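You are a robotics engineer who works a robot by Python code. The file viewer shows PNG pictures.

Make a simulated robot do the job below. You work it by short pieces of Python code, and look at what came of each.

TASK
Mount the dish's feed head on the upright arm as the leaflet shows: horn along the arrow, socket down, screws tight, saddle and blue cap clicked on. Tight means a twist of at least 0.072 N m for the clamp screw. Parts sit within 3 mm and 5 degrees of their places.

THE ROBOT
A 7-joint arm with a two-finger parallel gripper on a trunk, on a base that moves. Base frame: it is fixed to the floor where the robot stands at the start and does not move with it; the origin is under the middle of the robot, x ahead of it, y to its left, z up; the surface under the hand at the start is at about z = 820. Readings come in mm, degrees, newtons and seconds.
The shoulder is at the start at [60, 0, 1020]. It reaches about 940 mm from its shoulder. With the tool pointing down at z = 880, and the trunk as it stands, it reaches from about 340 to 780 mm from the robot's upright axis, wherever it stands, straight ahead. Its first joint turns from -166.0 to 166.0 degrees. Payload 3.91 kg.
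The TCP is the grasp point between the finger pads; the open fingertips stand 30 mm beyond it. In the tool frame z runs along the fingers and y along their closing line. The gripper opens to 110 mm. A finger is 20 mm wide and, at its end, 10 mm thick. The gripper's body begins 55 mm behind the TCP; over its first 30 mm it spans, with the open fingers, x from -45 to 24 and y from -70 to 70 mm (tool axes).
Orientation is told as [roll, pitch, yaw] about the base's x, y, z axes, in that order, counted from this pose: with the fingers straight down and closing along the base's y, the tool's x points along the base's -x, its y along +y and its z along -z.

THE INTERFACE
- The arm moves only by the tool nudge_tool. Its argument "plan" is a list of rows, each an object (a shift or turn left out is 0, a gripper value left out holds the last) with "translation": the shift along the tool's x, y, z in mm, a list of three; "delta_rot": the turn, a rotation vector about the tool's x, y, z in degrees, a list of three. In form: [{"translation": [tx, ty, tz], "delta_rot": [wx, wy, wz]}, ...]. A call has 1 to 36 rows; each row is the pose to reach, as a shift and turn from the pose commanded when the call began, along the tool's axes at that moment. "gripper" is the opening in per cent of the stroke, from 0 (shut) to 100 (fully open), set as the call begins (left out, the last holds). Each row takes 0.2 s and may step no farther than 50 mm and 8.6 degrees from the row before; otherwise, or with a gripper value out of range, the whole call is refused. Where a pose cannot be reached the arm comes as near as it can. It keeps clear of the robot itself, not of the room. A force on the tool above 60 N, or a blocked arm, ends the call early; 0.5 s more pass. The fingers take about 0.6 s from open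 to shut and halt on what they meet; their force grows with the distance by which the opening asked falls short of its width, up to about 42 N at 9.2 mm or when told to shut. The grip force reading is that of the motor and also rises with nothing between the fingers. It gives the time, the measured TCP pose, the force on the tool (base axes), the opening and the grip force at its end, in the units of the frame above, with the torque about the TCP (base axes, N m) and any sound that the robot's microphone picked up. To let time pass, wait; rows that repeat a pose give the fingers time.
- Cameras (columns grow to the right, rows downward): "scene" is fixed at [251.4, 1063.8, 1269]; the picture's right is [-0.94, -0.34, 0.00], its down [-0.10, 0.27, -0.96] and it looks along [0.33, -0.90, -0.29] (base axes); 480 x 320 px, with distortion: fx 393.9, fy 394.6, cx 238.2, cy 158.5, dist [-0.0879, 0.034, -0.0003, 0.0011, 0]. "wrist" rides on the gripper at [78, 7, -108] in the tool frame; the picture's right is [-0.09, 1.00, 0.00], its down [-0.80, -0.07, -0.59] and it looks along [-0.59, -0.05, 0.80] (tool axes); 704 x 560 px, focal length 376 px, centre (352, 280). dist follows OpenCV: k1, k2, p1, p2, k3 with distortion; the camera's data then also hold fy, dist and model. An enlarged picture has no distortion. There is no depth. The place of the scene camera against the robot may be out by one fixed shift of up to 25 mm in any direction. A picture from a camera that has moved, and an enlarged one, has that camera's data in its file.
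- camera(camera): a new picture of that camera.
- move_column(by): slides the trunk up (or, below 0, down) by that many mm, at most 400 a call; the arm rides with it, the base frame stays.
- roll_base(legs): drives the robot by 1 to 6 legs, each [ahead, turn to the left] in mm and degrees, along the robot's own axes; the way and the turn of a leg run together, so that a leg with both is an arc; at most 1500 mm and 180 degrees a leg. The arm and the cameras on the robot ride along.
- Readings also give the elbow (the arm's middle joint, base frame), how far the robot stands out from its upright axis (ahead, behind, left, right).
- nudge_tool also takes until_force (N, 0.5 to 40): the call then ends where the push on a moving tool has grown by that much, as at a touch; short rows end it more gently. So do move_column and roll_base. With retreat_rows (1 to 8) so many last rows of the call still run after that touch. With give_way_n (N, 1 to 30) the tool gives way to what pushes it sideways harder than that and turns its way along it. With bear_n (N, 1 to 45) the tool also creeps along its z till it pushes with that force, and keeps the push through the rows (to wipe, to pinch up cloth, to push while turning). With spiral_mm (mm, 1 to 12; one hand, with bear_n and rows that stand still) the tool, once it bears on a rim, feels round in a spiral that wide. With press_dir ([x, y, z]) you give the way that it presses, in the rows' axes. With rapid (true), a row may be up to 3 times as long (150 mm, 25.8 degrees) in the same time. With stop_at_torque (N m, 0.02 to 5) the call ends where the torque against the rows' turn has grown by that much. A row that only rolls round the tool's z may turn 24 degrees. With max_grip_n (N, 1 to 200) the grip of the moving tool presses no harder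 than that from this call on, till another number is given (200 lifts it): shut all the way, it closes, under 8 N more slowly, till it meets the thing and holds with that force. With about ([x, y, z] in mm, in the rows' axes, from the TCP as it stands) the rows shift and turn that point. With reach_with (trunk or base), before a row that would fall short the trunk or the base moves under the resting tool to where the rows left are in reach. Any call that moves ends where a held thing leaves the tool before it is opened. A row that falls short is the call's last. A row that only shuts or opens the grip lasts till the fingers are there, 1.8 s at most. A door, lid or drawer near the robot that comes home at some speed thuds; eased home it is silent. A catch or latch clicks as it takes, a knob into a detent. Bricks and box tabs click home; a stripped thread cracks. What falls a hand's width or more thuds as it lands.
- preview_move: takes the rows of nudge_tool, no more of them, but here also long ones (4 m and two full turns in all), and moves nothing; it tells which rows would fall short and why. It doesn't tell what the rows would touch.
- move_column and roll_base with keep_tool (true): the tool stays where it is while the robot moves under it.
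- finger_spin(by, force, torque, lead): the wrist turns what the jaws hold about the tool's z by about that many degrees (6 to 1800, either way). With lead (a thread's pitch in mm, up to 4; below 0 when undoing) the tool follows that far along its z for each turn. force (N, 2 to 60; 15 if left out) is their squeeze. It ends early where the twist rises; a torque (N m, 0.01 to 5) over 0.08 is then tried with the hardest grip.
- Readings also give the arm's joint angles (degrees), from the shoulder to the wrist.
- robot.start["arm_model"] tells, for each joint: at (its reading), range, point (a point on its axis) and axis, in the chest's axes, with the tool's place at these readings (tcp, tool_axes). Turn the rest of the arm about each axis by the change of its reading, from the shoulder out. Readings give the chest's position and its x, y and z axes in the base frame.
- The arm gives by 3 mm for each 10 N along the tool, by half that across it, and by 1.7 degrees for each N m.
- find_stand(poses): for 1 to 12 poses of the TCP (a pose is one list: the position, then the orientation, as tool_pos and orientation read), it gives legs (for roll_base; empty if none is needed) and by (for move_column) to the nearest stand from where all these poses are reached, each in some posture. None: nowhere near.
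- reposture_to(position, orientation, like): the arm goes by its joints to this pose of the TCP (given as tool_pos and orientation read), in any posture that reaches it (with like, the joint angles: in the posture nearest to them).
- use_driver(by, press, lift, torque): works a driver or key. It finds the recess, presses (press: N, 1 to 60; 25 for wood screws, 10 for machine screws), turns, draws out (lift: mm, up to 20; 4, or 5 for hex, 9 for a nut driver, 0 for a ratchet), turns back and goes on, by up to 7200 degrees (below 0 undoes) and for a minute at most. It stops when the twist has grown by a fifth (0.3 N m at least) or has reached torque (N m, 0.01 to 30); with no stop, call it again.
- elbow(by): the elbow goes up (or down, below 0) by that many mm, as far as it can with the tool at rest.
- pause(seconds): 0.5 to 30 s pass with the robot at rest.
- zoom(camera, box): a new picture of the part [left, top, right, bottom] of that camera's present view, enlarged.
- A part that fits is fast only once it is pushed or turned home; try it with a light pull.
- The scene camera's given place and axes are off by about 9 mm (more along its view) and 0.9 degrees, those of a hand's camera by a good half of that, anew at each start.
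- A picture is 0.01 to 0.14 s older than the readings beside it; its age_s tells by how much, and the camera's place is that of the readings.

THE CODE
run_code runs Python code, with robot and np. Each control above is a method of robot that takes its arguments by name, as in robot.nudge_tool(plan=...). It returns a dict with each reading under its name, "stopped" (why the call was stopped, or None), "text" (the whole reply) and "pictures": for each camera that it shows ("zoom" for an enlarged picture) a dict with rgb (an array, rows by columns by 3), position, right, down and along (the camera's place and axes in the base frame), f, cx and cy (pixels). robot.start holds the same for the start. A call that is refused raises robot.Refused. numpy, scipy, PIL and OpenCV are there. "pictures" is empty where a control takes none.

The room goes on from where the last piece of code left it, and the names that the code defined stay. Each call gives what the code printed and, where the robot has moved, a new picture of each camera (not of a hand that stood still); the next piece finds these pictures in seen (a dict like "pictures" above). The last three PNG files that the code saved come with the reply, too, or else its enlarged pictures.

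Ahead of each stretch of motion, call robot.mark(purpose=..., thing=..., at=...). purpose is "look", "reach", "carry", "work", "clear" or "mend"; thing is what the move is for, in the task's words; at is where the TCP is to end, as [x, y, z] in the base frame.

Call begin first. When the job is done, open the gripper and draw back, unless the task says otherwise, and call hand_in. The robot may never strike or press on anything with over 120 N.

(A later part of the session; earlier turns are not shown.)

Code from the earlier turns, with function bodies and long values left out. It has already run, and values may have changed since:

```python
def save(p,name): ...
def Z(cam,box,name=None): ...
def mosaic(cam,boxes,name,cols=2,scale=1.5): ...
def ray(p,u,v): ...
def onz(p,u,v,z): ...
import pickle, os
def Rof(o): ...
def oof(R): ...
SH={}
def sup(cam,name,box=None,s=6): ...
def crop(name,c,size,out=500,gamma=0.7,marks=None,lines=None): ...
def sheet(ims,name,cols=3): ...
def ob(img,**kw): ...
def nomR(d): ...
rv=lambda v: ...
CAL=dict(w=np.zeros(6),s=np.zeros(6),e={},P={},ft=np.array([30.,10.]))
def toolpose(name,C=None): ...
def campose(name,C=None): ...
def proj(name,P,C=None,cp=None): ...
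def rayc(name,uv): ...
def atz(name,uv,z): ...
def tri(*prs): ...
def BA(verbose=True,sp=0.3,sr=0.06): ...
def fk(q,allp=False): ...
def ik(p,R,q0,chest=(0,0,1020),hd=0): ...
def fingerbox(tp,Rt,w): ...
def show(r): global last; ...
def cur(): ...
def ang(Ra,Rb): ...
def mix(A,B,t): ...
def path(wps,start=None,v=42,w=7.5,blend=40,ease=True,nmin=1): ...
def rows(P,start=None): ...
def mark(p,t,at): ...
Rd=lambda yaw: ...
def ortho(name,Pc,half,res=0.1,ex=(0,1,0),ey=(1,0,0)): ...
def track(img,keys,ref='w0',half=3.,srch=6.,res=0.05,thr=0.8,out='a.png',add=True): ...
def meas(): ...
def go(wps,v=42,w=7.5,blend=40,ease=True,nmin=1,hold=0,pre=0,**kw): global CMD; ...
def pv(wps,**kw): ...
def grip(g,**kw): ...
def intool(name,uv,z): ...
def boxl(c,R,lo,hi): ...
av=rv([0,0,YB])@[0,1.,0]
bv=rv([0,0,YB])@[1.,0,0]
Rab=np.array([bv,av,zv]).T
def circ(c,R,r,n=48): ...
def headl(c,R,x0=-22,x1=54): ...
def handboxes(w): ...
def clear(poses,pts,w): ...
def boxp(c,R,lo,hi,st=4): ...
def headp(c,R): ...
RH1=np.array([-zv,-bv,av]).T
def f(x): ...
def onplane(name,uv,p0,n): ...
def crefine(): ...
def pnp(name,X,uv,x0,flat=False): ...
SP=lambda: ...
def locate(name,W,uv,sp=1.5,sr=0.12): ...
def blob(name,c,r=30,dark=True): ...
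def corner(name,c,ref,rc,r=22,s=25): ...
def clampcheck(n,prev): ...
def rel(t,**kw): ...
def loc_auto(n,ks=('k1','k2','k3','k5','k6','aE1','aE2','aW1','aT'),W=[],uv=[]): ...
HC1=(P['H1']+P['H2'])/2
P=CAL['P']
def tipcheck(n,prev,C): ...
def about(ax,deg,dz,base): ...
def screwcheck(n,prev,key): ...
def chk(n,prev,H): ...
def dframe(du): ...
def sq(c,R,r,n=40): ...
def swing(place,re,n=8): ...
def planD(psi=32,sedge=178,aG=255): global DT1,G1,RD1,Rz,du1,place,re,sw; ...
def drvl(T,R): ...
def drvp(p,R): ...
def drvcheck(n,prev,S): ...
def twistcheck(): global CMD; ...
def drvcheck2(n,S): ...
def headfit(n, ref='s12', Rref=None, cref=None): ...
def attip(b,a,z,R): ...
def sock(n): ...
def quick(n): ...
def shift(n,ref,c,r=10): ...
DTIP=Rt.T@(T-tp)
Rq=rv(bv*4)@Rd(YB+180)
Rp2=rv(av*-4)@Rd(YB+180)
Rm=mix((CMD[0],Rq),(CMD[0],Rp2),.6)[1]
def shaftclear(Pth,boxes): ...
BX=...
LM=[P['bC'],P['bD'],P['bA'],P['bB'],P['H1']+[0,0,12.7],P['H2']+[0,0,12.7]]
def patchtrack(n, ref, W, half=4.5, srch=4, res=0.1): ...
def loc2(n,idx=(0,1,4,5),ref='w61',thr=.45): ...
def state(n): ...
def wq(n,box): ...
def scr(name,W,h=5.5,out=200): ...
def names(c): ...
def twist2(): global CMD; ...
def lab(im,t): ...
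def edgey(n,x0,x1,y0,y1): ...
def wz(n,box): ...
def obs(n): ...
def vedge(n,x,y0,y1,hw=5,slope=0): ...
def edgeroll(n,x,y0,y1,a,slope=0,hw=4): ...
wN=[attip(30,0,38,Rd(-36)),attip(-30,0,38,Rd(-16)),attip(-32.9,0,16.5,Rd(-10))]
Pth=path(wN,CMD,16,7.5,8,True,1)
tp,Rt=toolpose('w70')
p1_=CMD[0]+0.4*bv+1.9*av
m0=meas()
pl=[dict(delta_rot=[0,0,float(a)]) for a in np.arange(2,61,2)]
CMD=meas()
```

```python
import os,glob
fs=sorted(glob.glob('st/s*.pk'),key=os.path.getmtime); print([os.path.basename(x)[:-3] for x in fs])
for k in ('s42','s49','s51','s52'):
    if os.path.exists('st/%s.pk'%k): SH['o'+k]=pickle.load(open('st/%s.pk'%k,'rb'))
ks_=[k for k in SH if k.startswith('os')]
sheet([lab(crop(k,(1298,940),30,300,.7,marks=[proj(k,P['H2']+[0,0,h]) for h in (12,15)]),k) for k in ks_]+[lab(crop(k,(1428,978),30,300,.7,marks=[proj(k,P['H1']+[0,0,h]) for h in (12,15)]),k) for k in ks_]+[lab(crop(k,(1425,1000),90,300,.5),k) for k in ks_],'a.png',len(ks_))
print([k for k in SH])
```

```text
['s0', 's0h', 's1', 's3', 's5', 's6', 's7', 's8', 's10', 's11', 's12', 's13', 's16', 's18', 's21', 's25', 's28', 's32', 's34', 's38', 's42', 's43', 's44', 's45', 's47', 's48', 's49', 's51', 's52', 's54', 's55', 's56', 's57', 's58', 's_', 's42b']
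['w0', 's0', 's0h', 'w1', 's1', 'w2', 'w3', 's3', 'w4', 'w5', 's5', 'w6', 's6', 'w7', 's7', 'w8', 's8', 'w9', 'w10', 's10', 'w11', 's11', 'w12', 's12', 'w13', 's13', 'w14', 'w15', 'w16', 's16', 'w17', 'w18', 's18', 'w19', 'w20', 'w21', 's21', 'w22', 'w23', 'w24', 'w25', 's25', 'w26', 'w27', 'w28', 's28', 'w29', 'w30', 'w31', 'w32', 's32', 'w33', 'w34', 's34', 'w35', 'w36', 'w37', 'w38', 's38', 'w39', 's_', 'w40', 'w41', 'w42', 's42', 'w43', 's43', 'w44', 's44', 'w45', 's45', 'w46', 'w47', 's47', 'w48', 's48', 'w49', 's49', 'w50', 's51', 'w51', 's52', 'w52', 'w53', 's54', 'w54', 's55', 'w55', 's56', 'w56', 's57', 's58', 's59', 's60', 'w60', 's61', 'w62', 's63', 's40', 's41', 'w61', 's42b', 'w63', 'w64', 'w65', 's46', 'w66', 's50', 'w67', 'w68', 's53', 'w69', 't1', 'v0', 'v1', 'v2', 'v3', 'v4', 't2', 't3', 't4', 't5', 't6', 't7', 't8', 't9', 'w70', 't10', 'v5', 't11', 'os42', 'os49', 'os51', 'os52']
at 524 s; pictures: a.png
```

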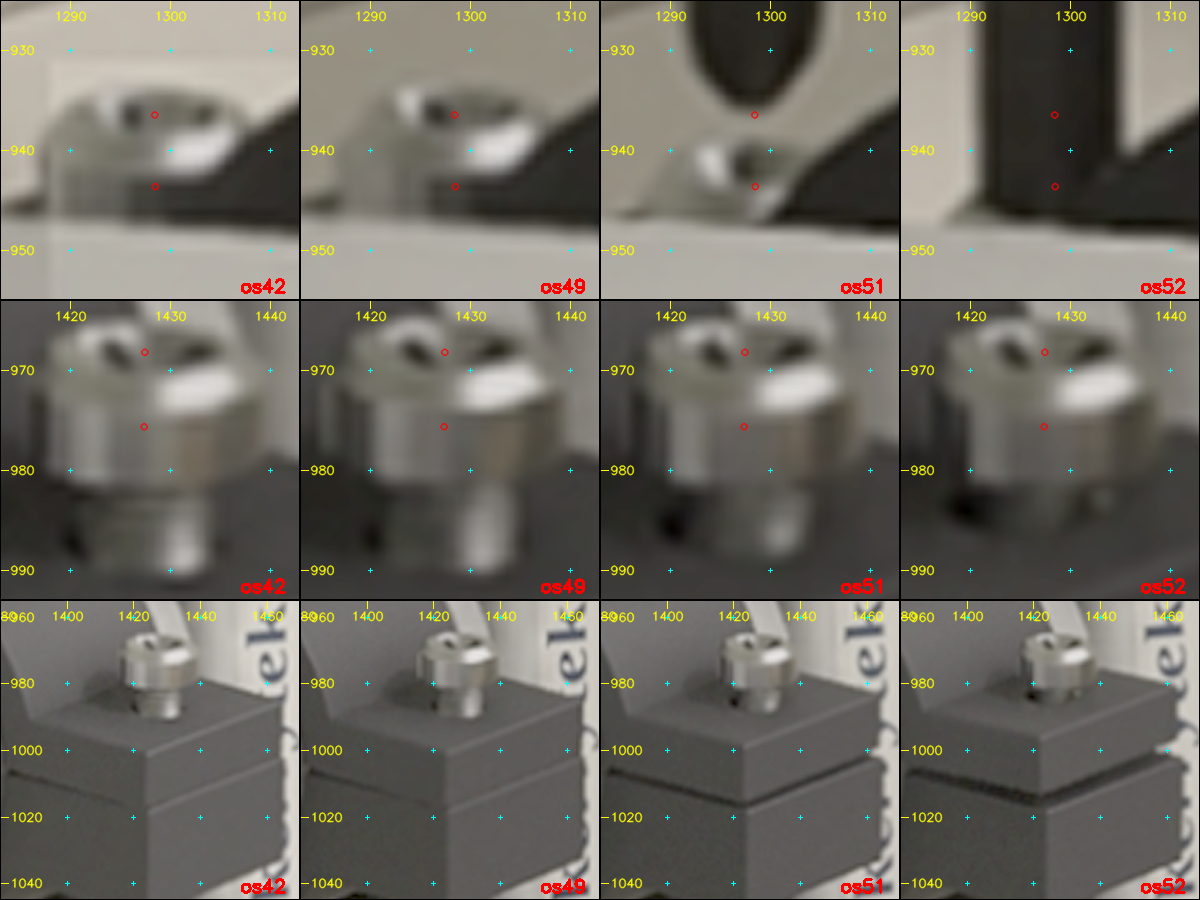

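```python
c_,Rc_=campose('v5'); tp,Rt=toolpose('v5')
X_=onplane('v5',np.array([2136.,869.]),tp+Rt@[0,0,175.4],Rt[:,2]); print((X_-tp)@Rt)
DT2=np.array([*((X_-tp)@Rt)[:2],177.9]); DTIP=DT2.copy()
def prof(deg,vmax=22,a0=7,a1=7):
    n=int(np.ceil(abs(deg)/vmax))
    while True:
        s=np.minimum(np.minimum(a0*np.arange(1,n+1),a1*np.arange(n,0,-1)),vmax).astype(float)
        if s.sum()>=abs(deg): return np.cumsum(s)/s.sum()*deg
        n+=1
def rollrows(seq,**kw):
    global CMD
    pl=[dict(translation=[0,0,float(z)],delta_rot=[0,0,float(a)]) for z,a in seq]
    print('rows',len(pl)); r=show(robot.nudge_tool(plan=pl,about=[float(x) for x in DTIP],**kw)); CMD=meas()
    print('tip',(CMD[0]+CMD[1]@DTIP-HC1)@Rab,'yaw %.1f'%oof(CMD[1])[2]); return r
NEARSEAT=oof(meas()[1])[2]; print(NEARSEAT)
mark('mend','clamp screw',CMD[0])
r=rollrows([(2,-2)]+[(2,-2+a) for a in prof(-178)])
obs('t12')
```

```text
[ -1.23   0.18 175.4 ]
-30.220828420469456
rows 12
t: 530.2
tool_pos: [538.9, 234.4, 1166.1]
orientation: [0.2, -0.2, 149.6]
force: [-0.4, -0.6, 4.2]
ft_torque: [-0.05, 0.16, -0.05]
width: 32.3
grip_force: 41.7
joint angles: [-33.5, 24.3, -10.2, 83.5, 4.4, 72.9, -126.7]
elbow: [220.7, 102.4, 1439.5]
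joints allow a turn about the tool's z of: [340.0, -50.0]
robot x, y, heading: [1.6, -2.3, 0.2]
chest position: [-1.1, -0.2, 1107.5]
tip [-33.52   0.22   8.5 ] yaw 149.5
t12 axial(corr) -1.36 z -0.12 edge 1447.14 roll 5.28
   t 530.2 arch 929.81 far top 941.65 near top 974.74
at 530 s; pictures: scene, wrist, 1927_zoom.png
```

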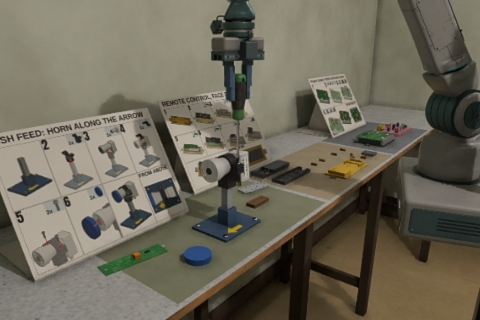

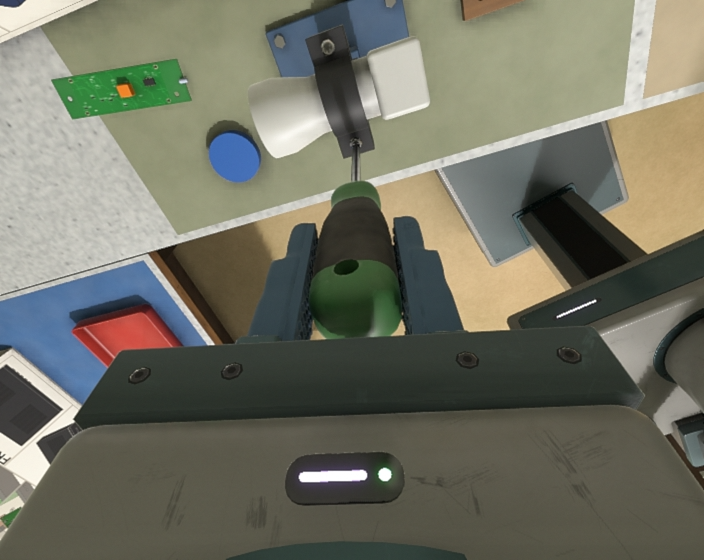

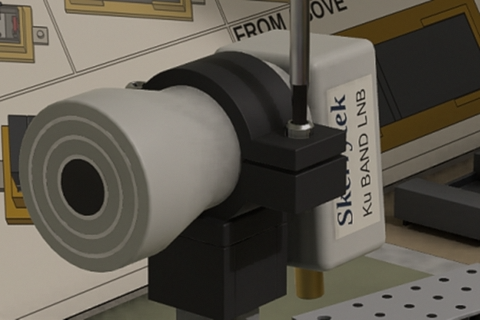

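```python
def rewind(deg,lift=7.0,extra=0.):
    s=np.sign(deg)
    return rollrows([(-3,2*s),(-lift,3*s)]+[(-lift,3*s+a) for a in prof(deg,a0=8,a1=8)]+[(-lift,3*s+deg),(-3.5,3*s+deg),(extra,3*s+deg)])
r=rewind(270,extra=-0.3)
wz('v6',[300,100,418,194]); obs('t13')
sheet([crop('v6',(2145,860),140,500,.6),crop('t13',proj('t9',LM[4]+[0,0,5]),60,500,.6)],'b.png',2)
```

```text
rows 20
t: 537.8
tool_pos: [537.6, 235.8, 1165.1]
orientation: [-0.1, -0.1, -123.6]
force: [0.5, -0.4, 4.0]
ft_torque: [-0.06, 0.13, -0.02]
width: 32.3
grip_force: 42.1
joint angles: [-67.6, 39.1, -67.5, 83.7, 36.1, 81.3, 122.8]
elbow: [186.2, 218.7, 1394.6]
joints allow a turn about the tool's z of: [70.0, -320.0]
robot x, y, heading: [1.6, -2.3, 0.2]
chest position: [0.4, -0.6, 1108.7]
tip [-32.51  -1.16   8.77] yaw -123.6
t13 axial(corr) -1.15 z -0.04 edge 1446.35 roll 5.05
   t 537.8 arch 929.03 far top 941.70 near top 975.64
at 538 s; pictures: scene, wrist, b.png
```

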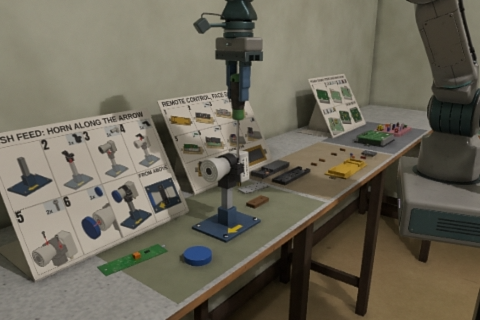

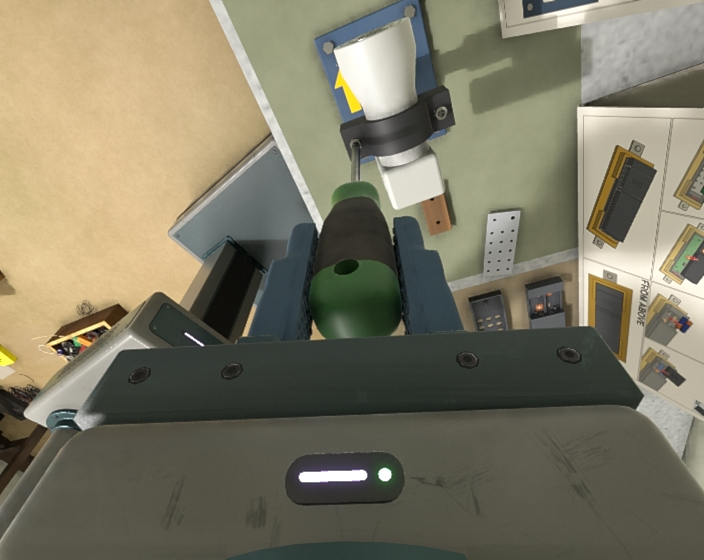

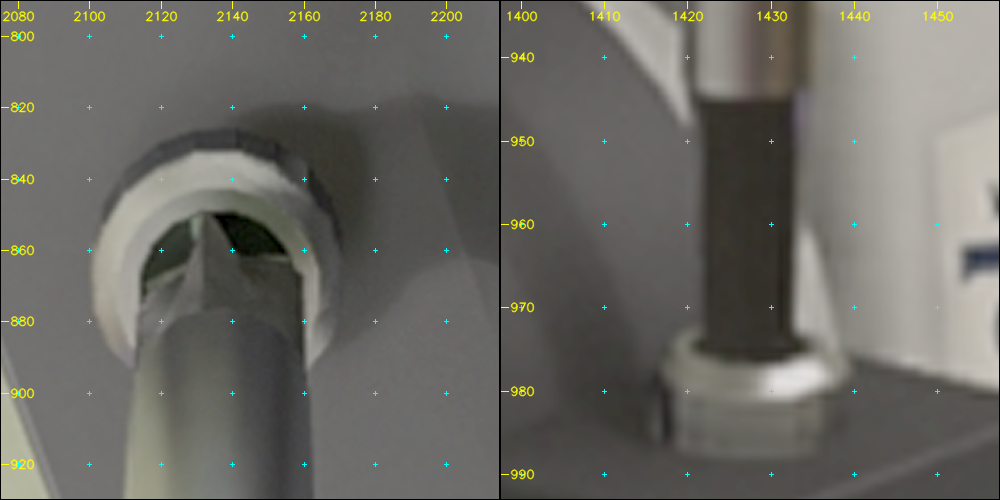

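```python
r=rollrows([(0,a) for a in prof(-273)])
obs('t14'); print(shift('t14','s21',(1423,997),8))
wz('v7',[270,20,420,160])
sheet([scr('v7',LM[5],7,400),scr('v7',LM[4]+[0,0,1],7,400),crop('t14',(1425,1000),90,400,.5)],'b.png',3)
```

```text
rows 15
t: 544.7
tool_pos: [536.3, 234.2, 1167.6]
orientation: [-0.3, 0.1, 149.6]
force: [-0.8, 0.3, 3.4]
ft_torque: [0.06, 0.14, -0.01]
width: 32.3
grip_force: 42.0
joint angles: [-33.7, 23.8, -10.7, 84.1, 4.7, 72.3, -127.1]
elbow: [219.7, 96.2, 1441.1]
joints allow a turn about the tool's z of: [340.0, -50.0]
robot x, y, heading: [1.6, -2.3, 0.2]
chest position: [0.6, 0.0, 1106.8]
tip [-34.19  -1.12   9.64] yaw 149.6
t14 axial(corr) -1.46 z 0.08 edge 1446.49 roll 4.90
   t 544.7 arch 929.18 far top 941.66 near top 975.22
[ 0.36 -1.6 ]
at 545 s; pictures: scene, wrist, b.png
```

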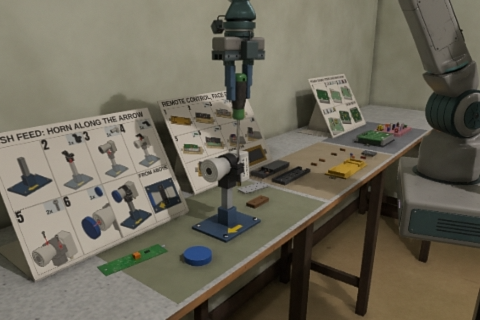

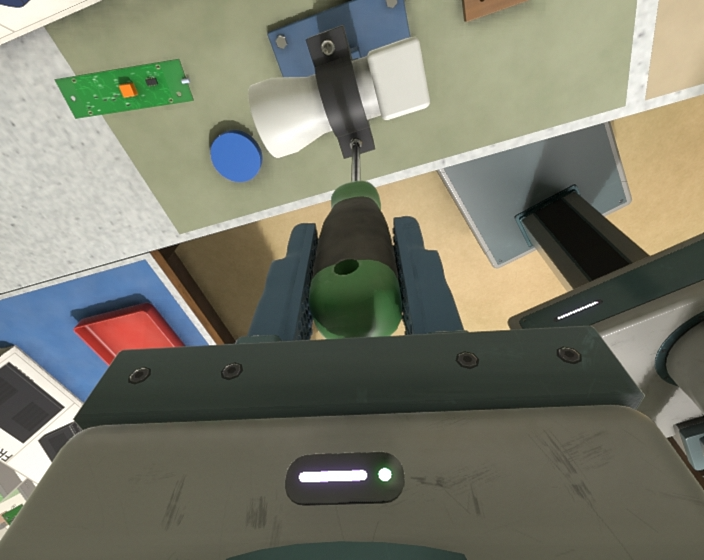

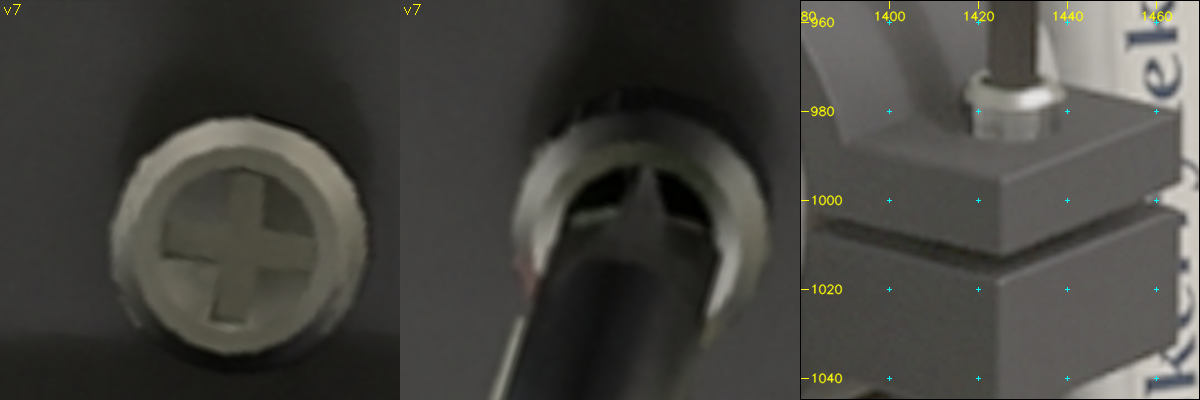

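```python
w=[(CMD[0]+[0,0,12],rv([0,0,-2])@CMD[1]),attip(-32,-8,34,mix(CMD,(CMD[0],Rq),.3)[1]),attip(-4,-72,35,Rq),attip(0,-66.5,-4,Rq)]
Pth=path(w,CMD,20,7.5,8,True,1); print(np.array([(p+R@DTIP-HC1)@Rab for p,R in Pth]))
BX[0]=([-26,-59,-52],[25,-24,24.5]); cl=shaftclear(Pth,BX); print(cl); assert cl[0]>6
mark('mend','feed head',attip(0,-59.5,-4,Rq)[0])
r=go(w,v=20,blend=8)
LM[4]=P['H1']+[0,0,13.0]
obs('t15'); sup('wrist','w71',[170,20,440,230]); CAL['e']['w71']=np.zeros(6); loc2('w71',idx=(0,1,2,4,5),ref='w60',thr=.35)
tp,Rt=toolpose('w71'); L=headl(HC1-1.46*av,rv(av*4.6)@RH1,x1=50)
sheet([crop('w71',(1700,800),1200,1000,.8,lines=[proj('w71',np.array(l)) for l in L],marks=[proj('w71',tp+Rt@DTIP)]+[proj('w71',x) for x in LM])],'a.png',1)
```

```text
[[-34.14  -1.18  17.42]
 [-32.4   -6.44  30.5 ]
 [-26.03 -21.42  34.18]
 [-18.93 -37.53  34.42]
 [-11.91 -53.64  34.68]
 [ -4.87 -69.47  33.65]
 [ -1.97 -69.2   15.17]
 [ -0.66 -67.4    2.39]
 [  0.   -66.5   -4.  ]]
[np.float64(7.5), np.float64(4.4), np.float64(6.9), np.float64(22.2)]
rows 9
t: 546.9
tool_pos: [548.4, 150.9, 1150.5]
orientation: [-3.5, -0.2, 162.2]
force: [0.0, 0.5, -1.2]
ft_torque: [0.01, 0.0, 0.0]
width: 32.3
grip_force: 42.0
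joint angles: [-22.8, 20.1, -8.9, 92.1, 6.8, 66.3, -150.3]
elbow: [212.0, 59.9, 1452.9]
joints allow a turn about the tool's z of: [360.0, -30.0]
robot x, y, heading: [1.6, -2.3, 0.2]
chest position: [-0.0, -0.6, 1107.9]
aim [ 545.02  150.28 1152.84] [ -4.    -0.   161.93] meas [ 549.01  150.68 1150.79] [ -3.62  -0.15 162.11]
t15 axial(corr) -1.34 z 0.10 edge 1446.74 roll 5.10
   t 546.9 arch 929.19 far top 941.62 near top 970.44
[0.92, 0.96, 0.56, 0.79, 0.72]
locate [-1.18  0.81  0.24 -0.01 -0.05 -0.05] res [-0.5 -0.6  0.3  0.   0.2  0.9  0.8 -1.1 -0.7  0.8]
tip [  2.31 -65.49  -5.74]
at 547 s; pictures: scene, wrist, a.png
```

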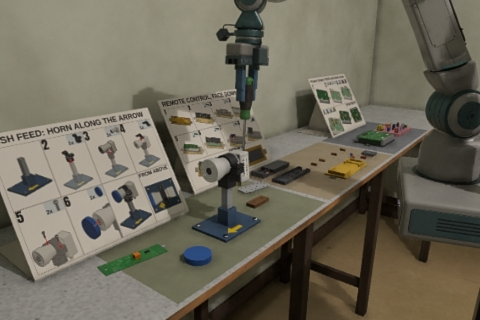

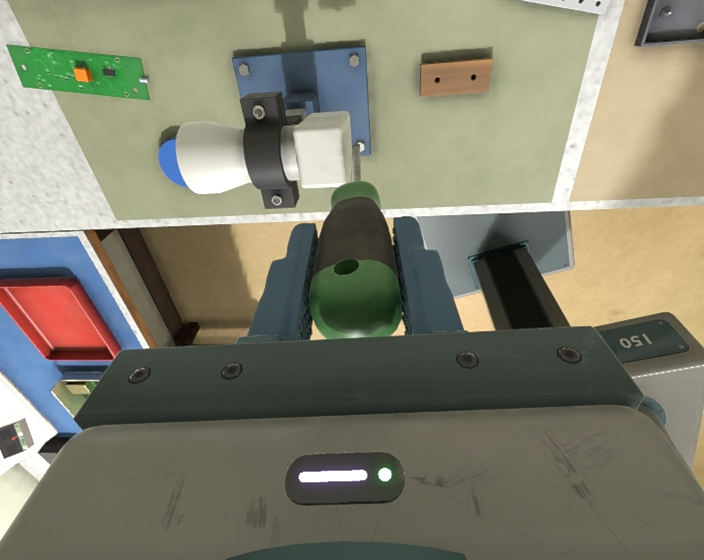

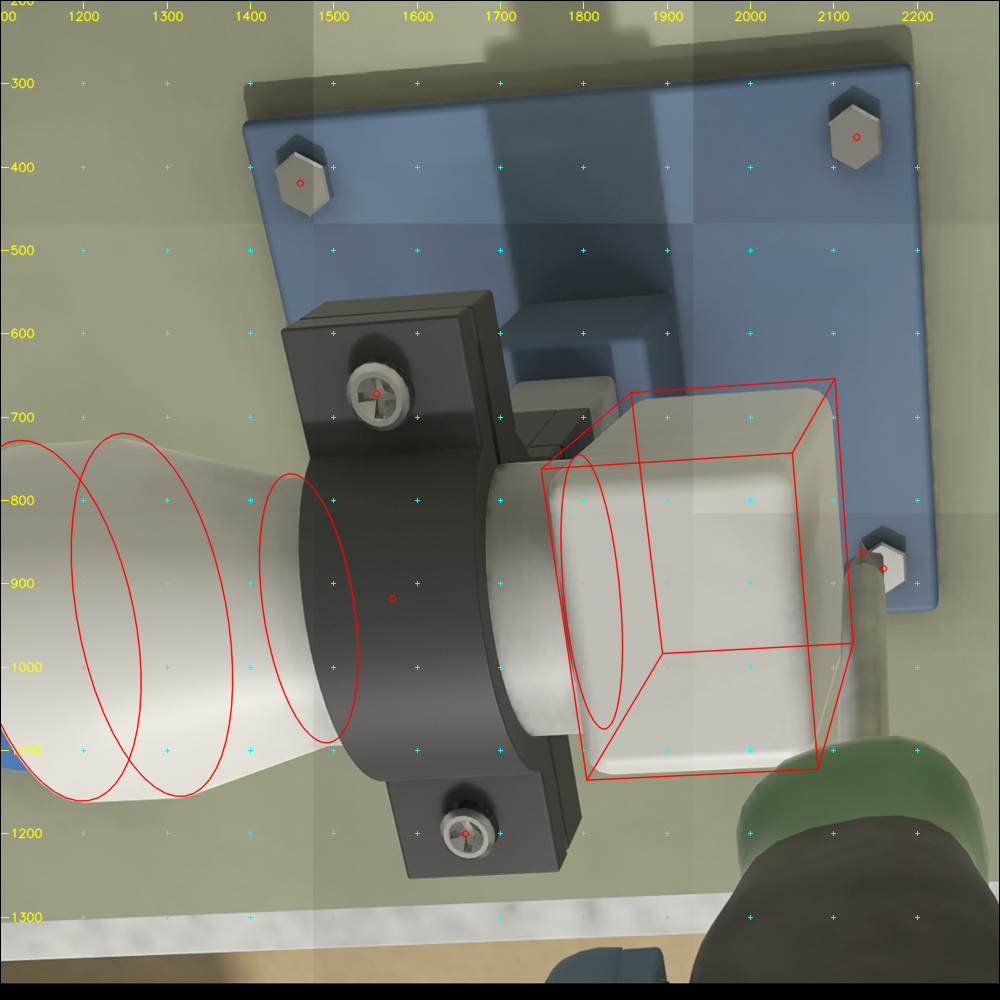

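```python
CMD=mix(meas(),toolpose('w71'),.7)
r=go([(CMD[0]+5.7*av,CMD[1])],v=1.5,hold=2,ease=False)
obs('t16'); print('tip',(meas()[0]+meas()[1]@DTIP-HC1)@Rab)
```

```text
rows 6
t: 548.4
tool_pos: [548.5, 156.1, 1150.4]
orientation: [-3.3, -0.2, 161.9]
force: [-0.9, -1.5, -0.9]
mean force: [-0.51, -1.25, -0.63]
ft_torque: [-0.19, 0.11, -0.01]
width: 32.3
grip_force: 41.9
joint angles: [-23.2, 20.7, -8.7, 91.4, 6.5, 66.6, -149.5]
elbow: [216.5, 63.8, 1449.3]
joints allow a turn about the tool's z of: [360.0, -30.0]
robot x, y, heading: [1.6, -2.3, 0.2]
chest position: [-0.2, -0.9, 1107.9]
aim [ 550.14  156.6  1151.05] [ -3.66  -0.1  162.05] meas [ 549.49  156.56 1150.48] [ -3.38  -0.18 161.97]
t16 axial(corr) -1.13 z 0.04 edge 1446.76 roll 5.26
   t 548.4 arch 929.18 far top 941.66 near top 970.56
tip [  1.74 -61.05  -6.48]
at 548 s; pictures: scene, wrist, 1956_zoom.png
```

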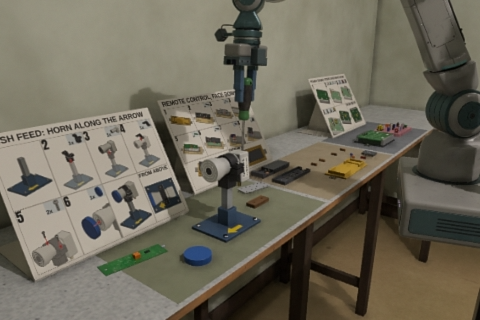

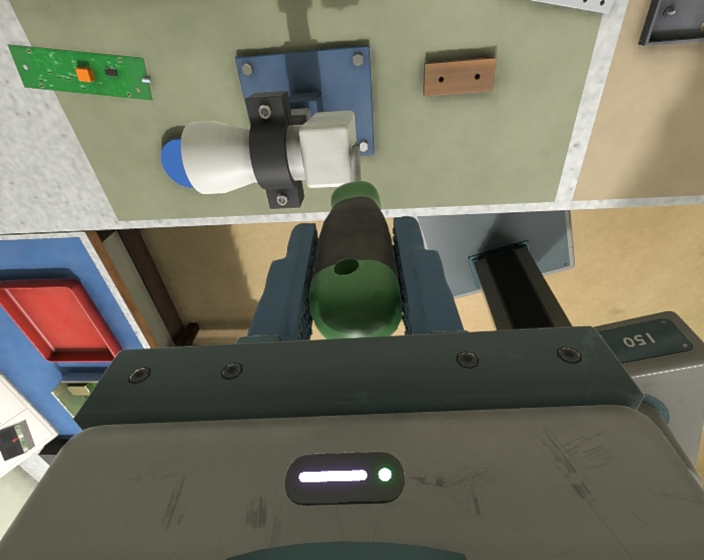

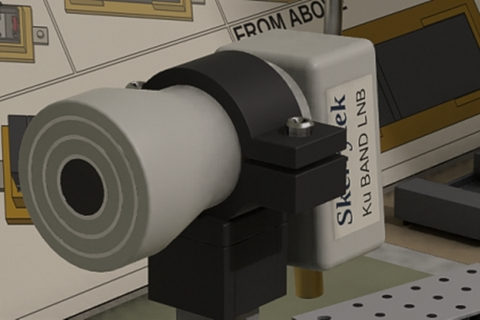

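```python
r=go([(CMD[0]+2.0*av,CMD[1])],v=0.7,hold=3,ease=False)
obs('t17'); print('tip',(meas()[0]+meas()[1]@DTIP-HC1)@Rab)
```

```text
rows 6
t: 549.7
tool_pos: [549.6, 159.1, 1150.8]
orientation: [-3.3, -0.1, 161.9]
force: [-0.5, -1.9, 0.2]
mean force: [-0.53, -1.8, -0.26]
ft_torque: [-0.27, 0.05, 0.02]
width: 32.3
grip_force: 41.9
joint angles: [-23.4, 20.8, -8.6, 91.2, 6.5, 66.6, -149.2]
elbow: [217.4, 61.1, 1451.2]
joints allow a turn about the tool's z of: [360.0, -30.0]
robot x, y, heading: [1.6, -2.3, 0.2]
chest position: [-0.2, -0.8, 1107.9]
aim [ 550.76  158.5  1151.05] [ -3.66  -0.1  162.05] meas [ 550.1   158.11 1150.23] [ -3.36  -0.14 161.97]
t17 axial(corr) 1.28 z 0.05 edge 1444.80 roll 6.07
   t 549.7 arch 929.25 far top 941.65 near top 970.53
tip [  1.95 -59.47  -6.72]
at 550 s; pictures: scene, wrist, 1962_zoom.png
```

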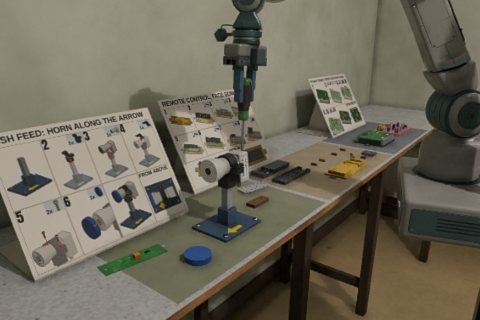

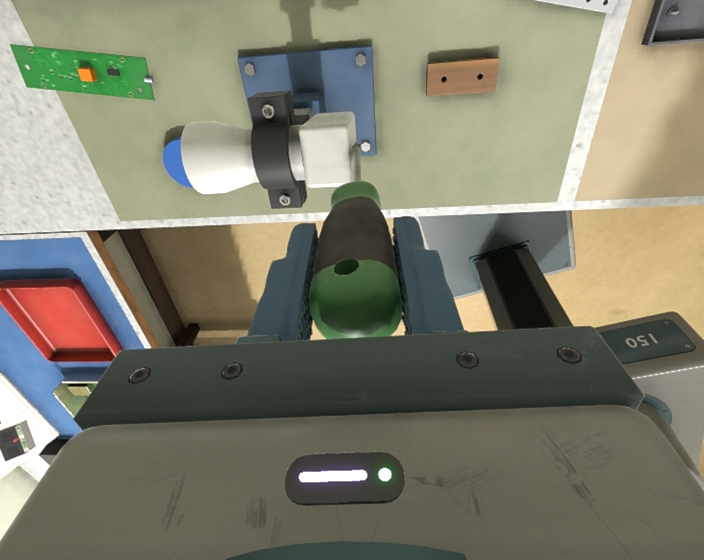

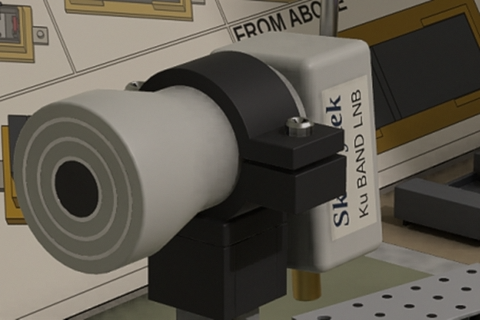

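```python
w=[attip(-3,-68,-12,Rq),attip(-38,-68,-40,Rm),attip(-38,-49,-52,Rp2),attip(-34,-41,-54.5,Rp2)]
mark('mend','feed head',attip(-23.5,-41,-54,Rp2)[0])
r=go(w,v=14,blend=6)
def eroll(n):
    ax_,ro_,_=state(n); R_=rv(av*(ro_-.35))
    u=proj(n,np.array([HC1+ax_*av+R_@Rab@[-21.3,-56.6,z] for z in (18,-46)])); sl=(u[1,0]-u[0,0])/(u[1,1]-u[0,1])
    return edgeroll(n,u[0,0]+sl*(920-u[0,1]),920,1066,-57,slope=sl,hw=5)
obs('t18'); print(eroll('t17'),eroll('t7'))
sup('wrist','w72',[170,0,440,230]); CAL['e']['w72']=np.zeros(6); loc2('w72')
```

```text
rows 9
t: 552.0
tool_pos: [512.7, 202.1, 1102.1]
orientation: [0.1, 4.0, 161.7]
force: [-0.5, 0.8, -0.4]
ft_torque: [-0.02, 0.01, 0.03]
width: 32.3
grip_force: 42.1
joint angles: [-33.0, 20.2, -9.7, 100.8, 0.7, 56.5, -138.2]
elbow: [201.7, 86.2, 1450.0]
joints allow a turn about the tool's z of: [360.0, -40.0]
robot x, y, heading: [1.6, -2.3, 0.2]
chest position: [0.5, -0.4, 1106.8]
aim [ 512.66  200.72 1102.41] [  0.     4.   161.93] meas [ 513.74  201.5  1102.45] [  0.05   3.96 161.69]
t18 axial(corr) 1.53 z 0.11 edge 1444.26 roll 6.00
   t 552.0 arch 929.22 far top 941.63 near top 970.58
t17 axial(corr) 1.28 z 0.05 edge 1444.80 roll 6.07
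t7 axial(corr) -0.98 z -0.08 edge 1445.04 roll 4.57
(5.73, 0.06, [1484.9, 1494.5]) (4.23, 0.07, [1489.1, 1495.6])
[0.88, 0.96, 0.8, 0.71]
locate [-0.65  0.5   0.32 -0.    0.01 -0.01] res [-0.7 -0.5  0.8  0.8  1.1 -0.7 -1.   0.4]
tip [-33.65 -39.91 -54.  ]
at 552 s; pictures: scene, wrist, 1976_zoom.png, 1977_zoom.png, 1978_zoom.png
```

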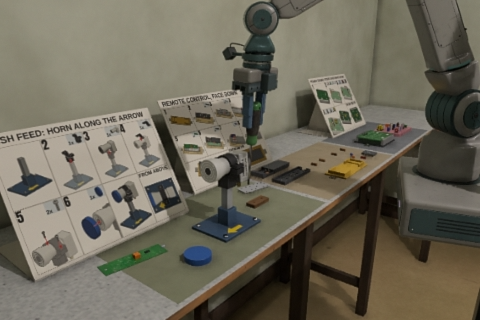

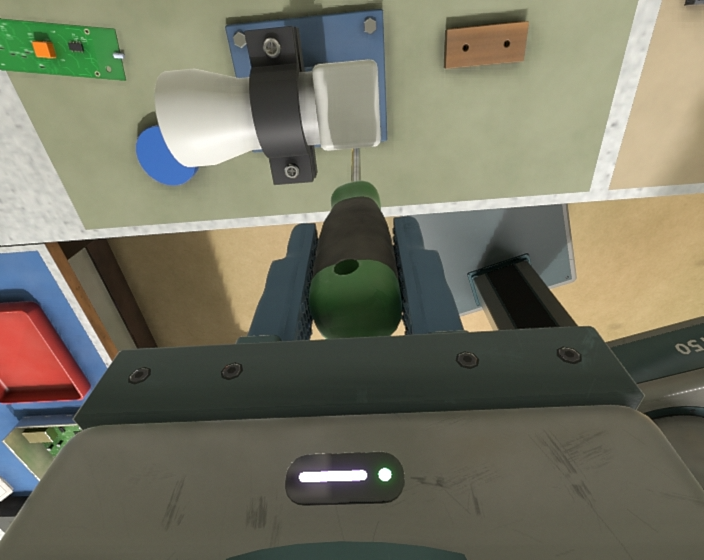

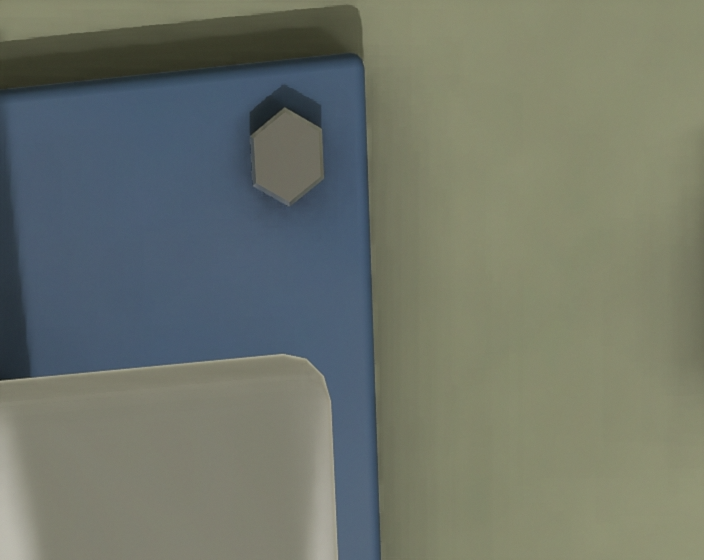

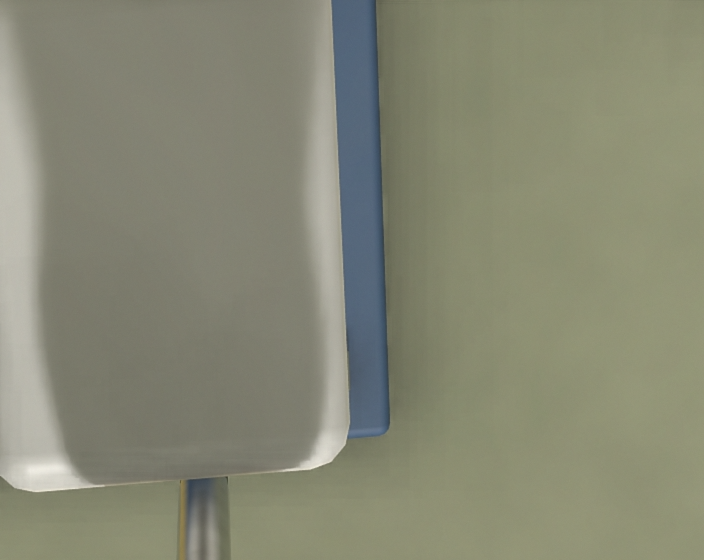

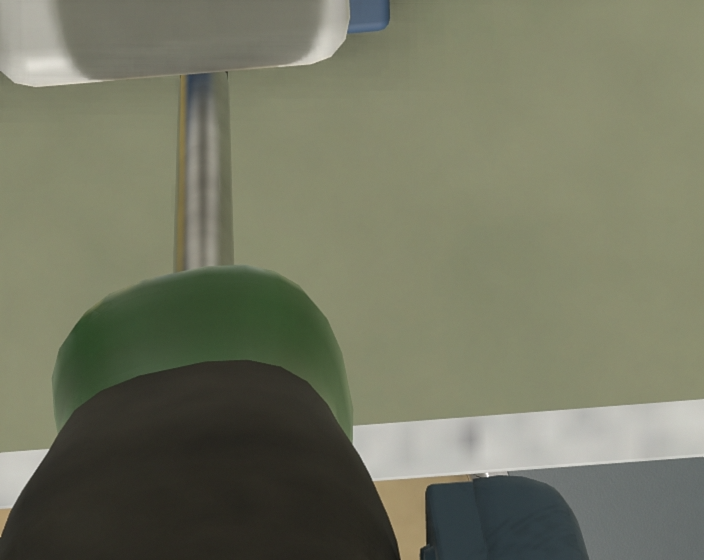

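```python
r=go([(CMD[0]+10.2*bv,CMD[1])],v=1.8,hold=2)
obs('t19'); print('tip',(meas()[0]+meas()[1]@DTIP-HC1)@Rab)
sheet([crop(k,(1440,1070),140,500,.6) for k in ('s44','t18','t19')],'b.png',3)
```

```text
rows 10
t: 554.0
tool_pos: [520.2, 198.2, 1101.2]
orientation: [0.1, 3.2, 161.8]
force: [-1.9, -0.7, -2.5]
mean force: [-1.74, 0.44, -1.85]
ft_torque: [0.07, 0.37, -0.01]
width: 32.3
grip_force: 41.7
joint angles: [-31.8, 21.3, -9.6, 99.1, 1.4, 57.5, -139.5]
elbow: [211.2, 85.6, 1447.9]
joints allow a turn about the tool's z of: [360.0, -40.0]
robot x, y, heading: [1.6, -2.3, 0.2]
chest position: [0.4, -0.1, 1106.8]
aim [ 522.36  197.56 1102.41] [  0.     4.   161.93] meas [ 520.58  198.64 1101.12] [  0.09   3.33 161.8 ]
t19 axial(corr) 0.33 z -0.36 edge 1439.00 roll 2.69
   t 554.0 arch 929.41 far top 941.65 near top 970.56
tip [-27.91 -40.83 -55.91]
at 554 s; pictures: scene, wrist, b.png
```

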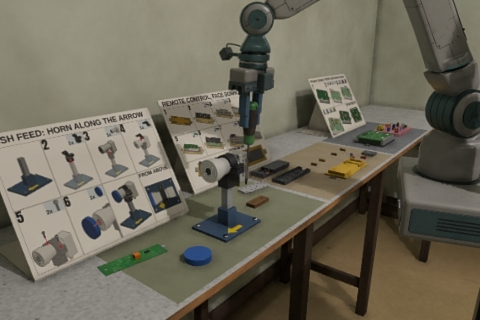

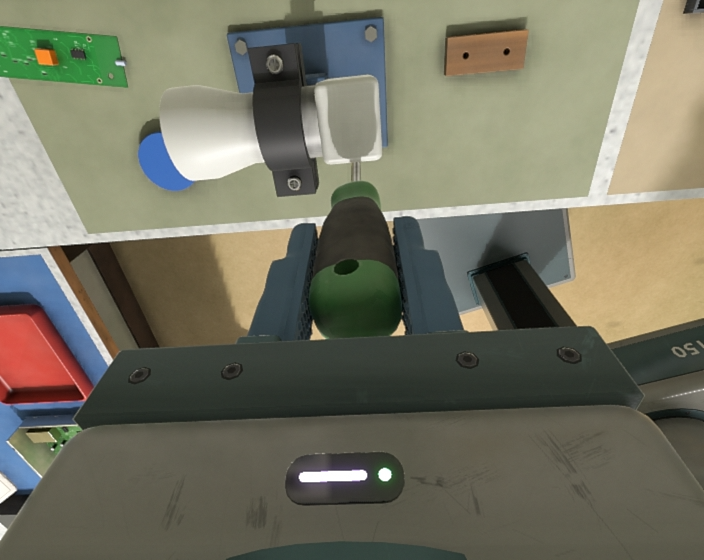

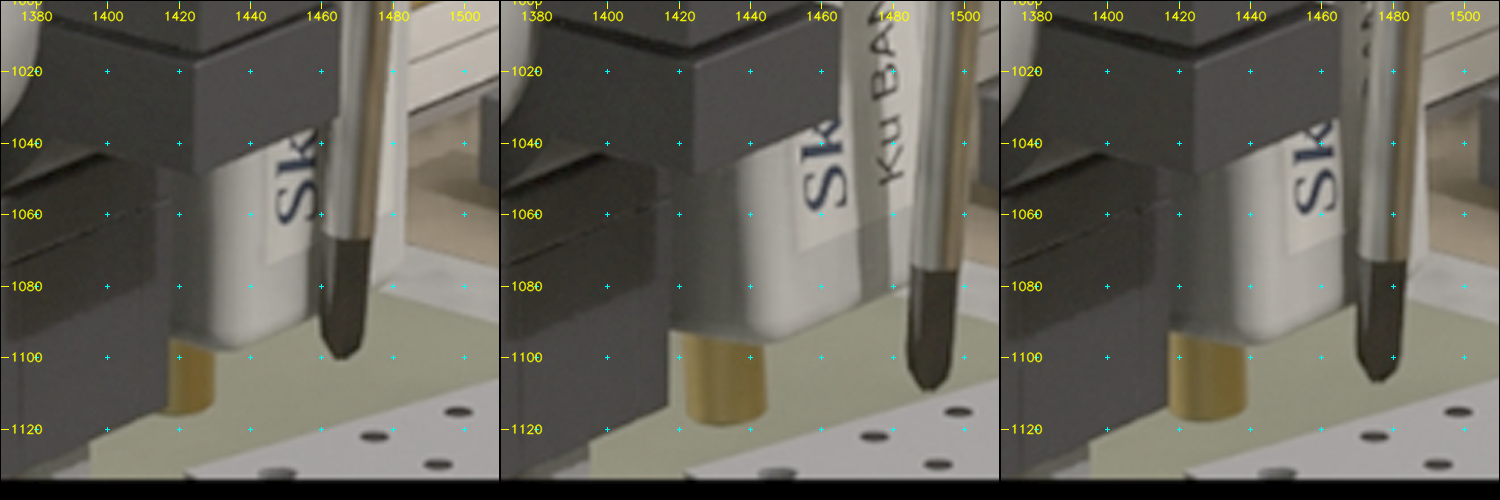

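```python
r=go([(CMD[0]+3.0*bv,CMD[1])],v=0.8,hold=2,ease=False)
obs('t20'); print('tip',(meas()[0]+meas()[1]@DTIP-HC1)@Rab)
sheet([crop(k,(1440,1070),140,500,.6) for k in ('s44','t19','t20')],'b.png',3)
```

```text
rows 6
t: 555.3
tool_pos: [523.1, 197.2, 1099.6]
orientation: [0.1, 3.1, 161.8]
force: [-1.7, 0.1, -1.8]
mean force: [-2.55, 1.18, -3.02]
ft_torque: [0.13, 0.43, 0.02]
width: 32.3
grip_force: 42.0
joint angles: [-31.3, 21.7, -9.5, 98.6, 1.6, 57.6, -140.0]
elbow: [211.9, 85.8, 1448.3]
joints allow a turn about the tool's z of: [360.0, -40.0]
robot x, y, heading: [1.6, -2.3, 0.2]
chest position: [0.5, -0.0, 1106.8]
aim [ 525.21  196.63 1102.41] [  0.     4.   161.93] meas [ 523.43  197.95 1099.39] [  0.06   3.13 161.74]
t20 axial(corr) -0.04 z -0.71 edge 1432.99 roll -0.38
   t 555.3 arch 929.36 far top 941.65 near top 970.49
tip [-25.57 -40.5  -57.68]
at 556 s; pictures: scene, wrist, b.png
```

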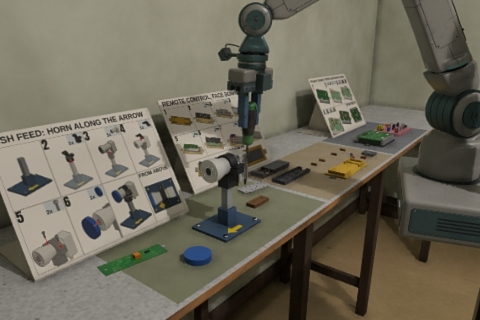

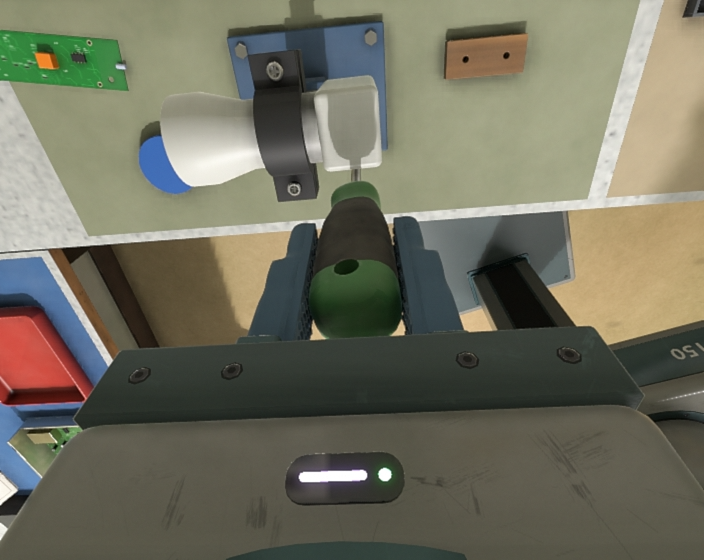

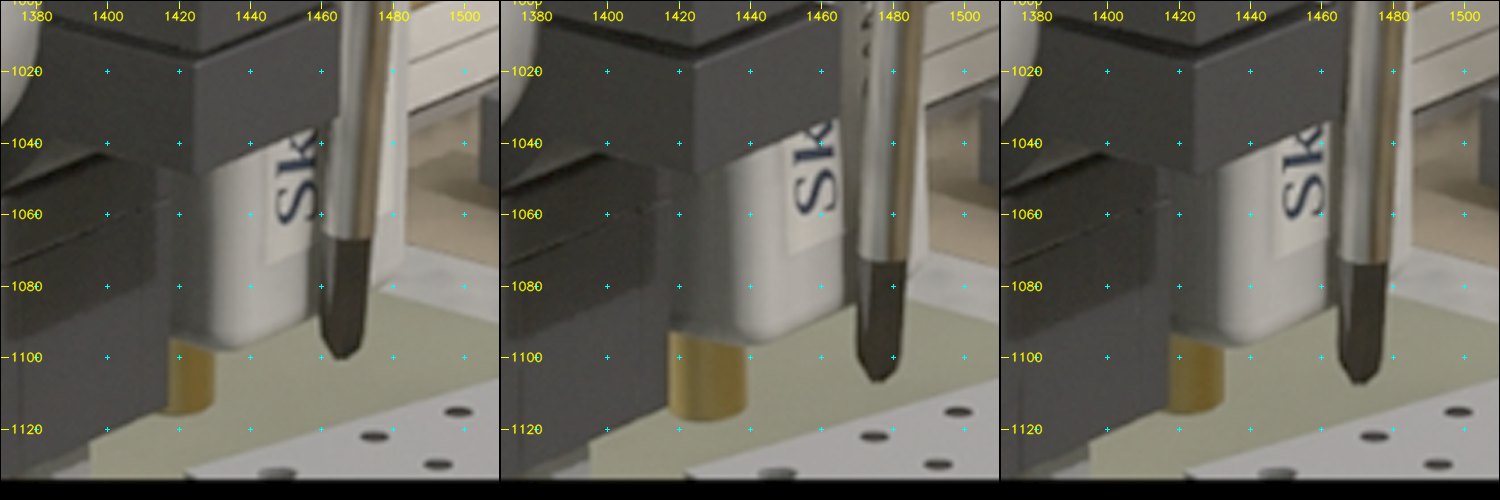

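```python
s_=obs('t21'); need=(s_[2]+11.15-1429.4)/2.15*0.85; print('need mm',need)
if need>0.4:
    r=go([(CMD[0]+min(need*1.1,1.8)*bv,CMD[1])],v=0.7,hold=1,ease=False); obs('t22')
```

```text
t21 axial(corr) 0.47 z -1.05 edge 1430.00 roll -1.41
   t 555.3 arch 929.45 far top 941.67 near top 970.51
need mm 0.23720930232554543
at 559 s; pictures: 1992_zoom.png
```

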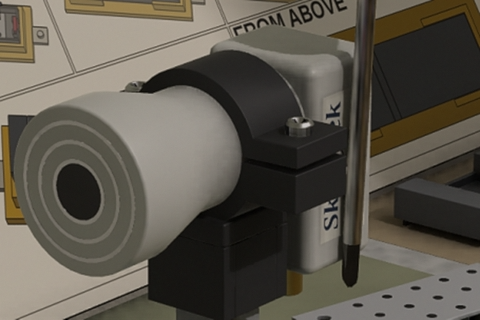

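```python
RF=Rd(146)
w=[attip(-35,-41,-48,Rp2),attip(-37,-38,38,mix((CMD[0],Rp2),(CMD[0],RF),.5)[1]),attip(29,-3,40,RF),attip(32.9,0,16.5,RF)]
Pth=path(w,CMD,20,7.5,8,True,1); print(np.array([(p+R@DTIP-HC1)@Rab for p,R in Pth]))
mark('reach','clamp screw',w[-1][0])
r=go(w,v=20,blend=8)
obs('t23'); print(eroll('t23'))
sup('wrist','w73',[240,20,470,230]); CAL['e']['w73']=np.zeros(6); loc2('w73',idx=(0,1),ref='w61')
tp,Rt=toolpose('w73')
sheet([crop('w73',(2145,860),140,500,.6,marks=[proj('w73',LM[5]),proj('w73',tp+Rt@DTIP)]),crop('t23',proj('t9',LM[5]+[0,0,5]),60,500,.6,marks=[proj('t9',LM[5]),proj('t9',tp+Rt@DTIP)]),scr('w73',LM[5],7,500)],'b.png',3)
```

```text
[[-27.9  -41.   -51.25]
 [-35.22 -40.71 -38.47]
 [-35.67 -40.09 -19.06]
 [-36.12 -39.42   0.36]
 [-36.57 -38.71  19.79]
 [-33.61 -36.26  37.44]
 [-17.63 -27.81  38.56]
 [ -1.53 -19.29  39.05]
 [ 14.58 -10.71  39.54]
 [ 29.36  -2.63  35.47]
 [ 31.84  -0.81  22.87]
 [ 32.9    0.    16.5 ]]
rows 12
t: 561.7
tool_pos: [599.6, 215.8, 1173.5]
orientation: [0.0, -0.1, 146.2]
force: [1.0, -1.1, -0.8]
ft_torque: [0.02, -0.02, 0.01]
width: 32.3
grip_force: 41.6
joint angles: [-28.9, 31.9, -11.9, 70.5, 6.4, 78.3, -128.8]
elbow: [265.7, 105.6, 1411.5]
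joints allow a turn about the tool's z of: [330.0, -50.0]
robot x, y, heading: [1.6, -2.3, 0.2]
chest position: [0.5, -0.2, 1106.9]
aim [ 600.67  214.77 1173.76] [  0.   0. 146.] meas [ 599.91  215.57 1172.73] [ -0.11  -0.02 146.23]
t23 axial(corr) 1.57 z 0.02 edge 1443.95 roll 5.89
   t 561.7 arch 929.25 far top 941.20 near top 970.65
t23 axial(corr) 1.57 z 0.02 edge 1443.95 roll 5.89
(5.66, 0.06, [1484.2, 1493.7])
[0.87, 0.87]
locate [-0.25 -0.38  0.32 -0.03  0.02 -0.07] res [-0.1 -0.1  0.1  0.1]
tip [32.13  0.35 15.45]
at 562 s; pictures: scene, wrist, b.png
```

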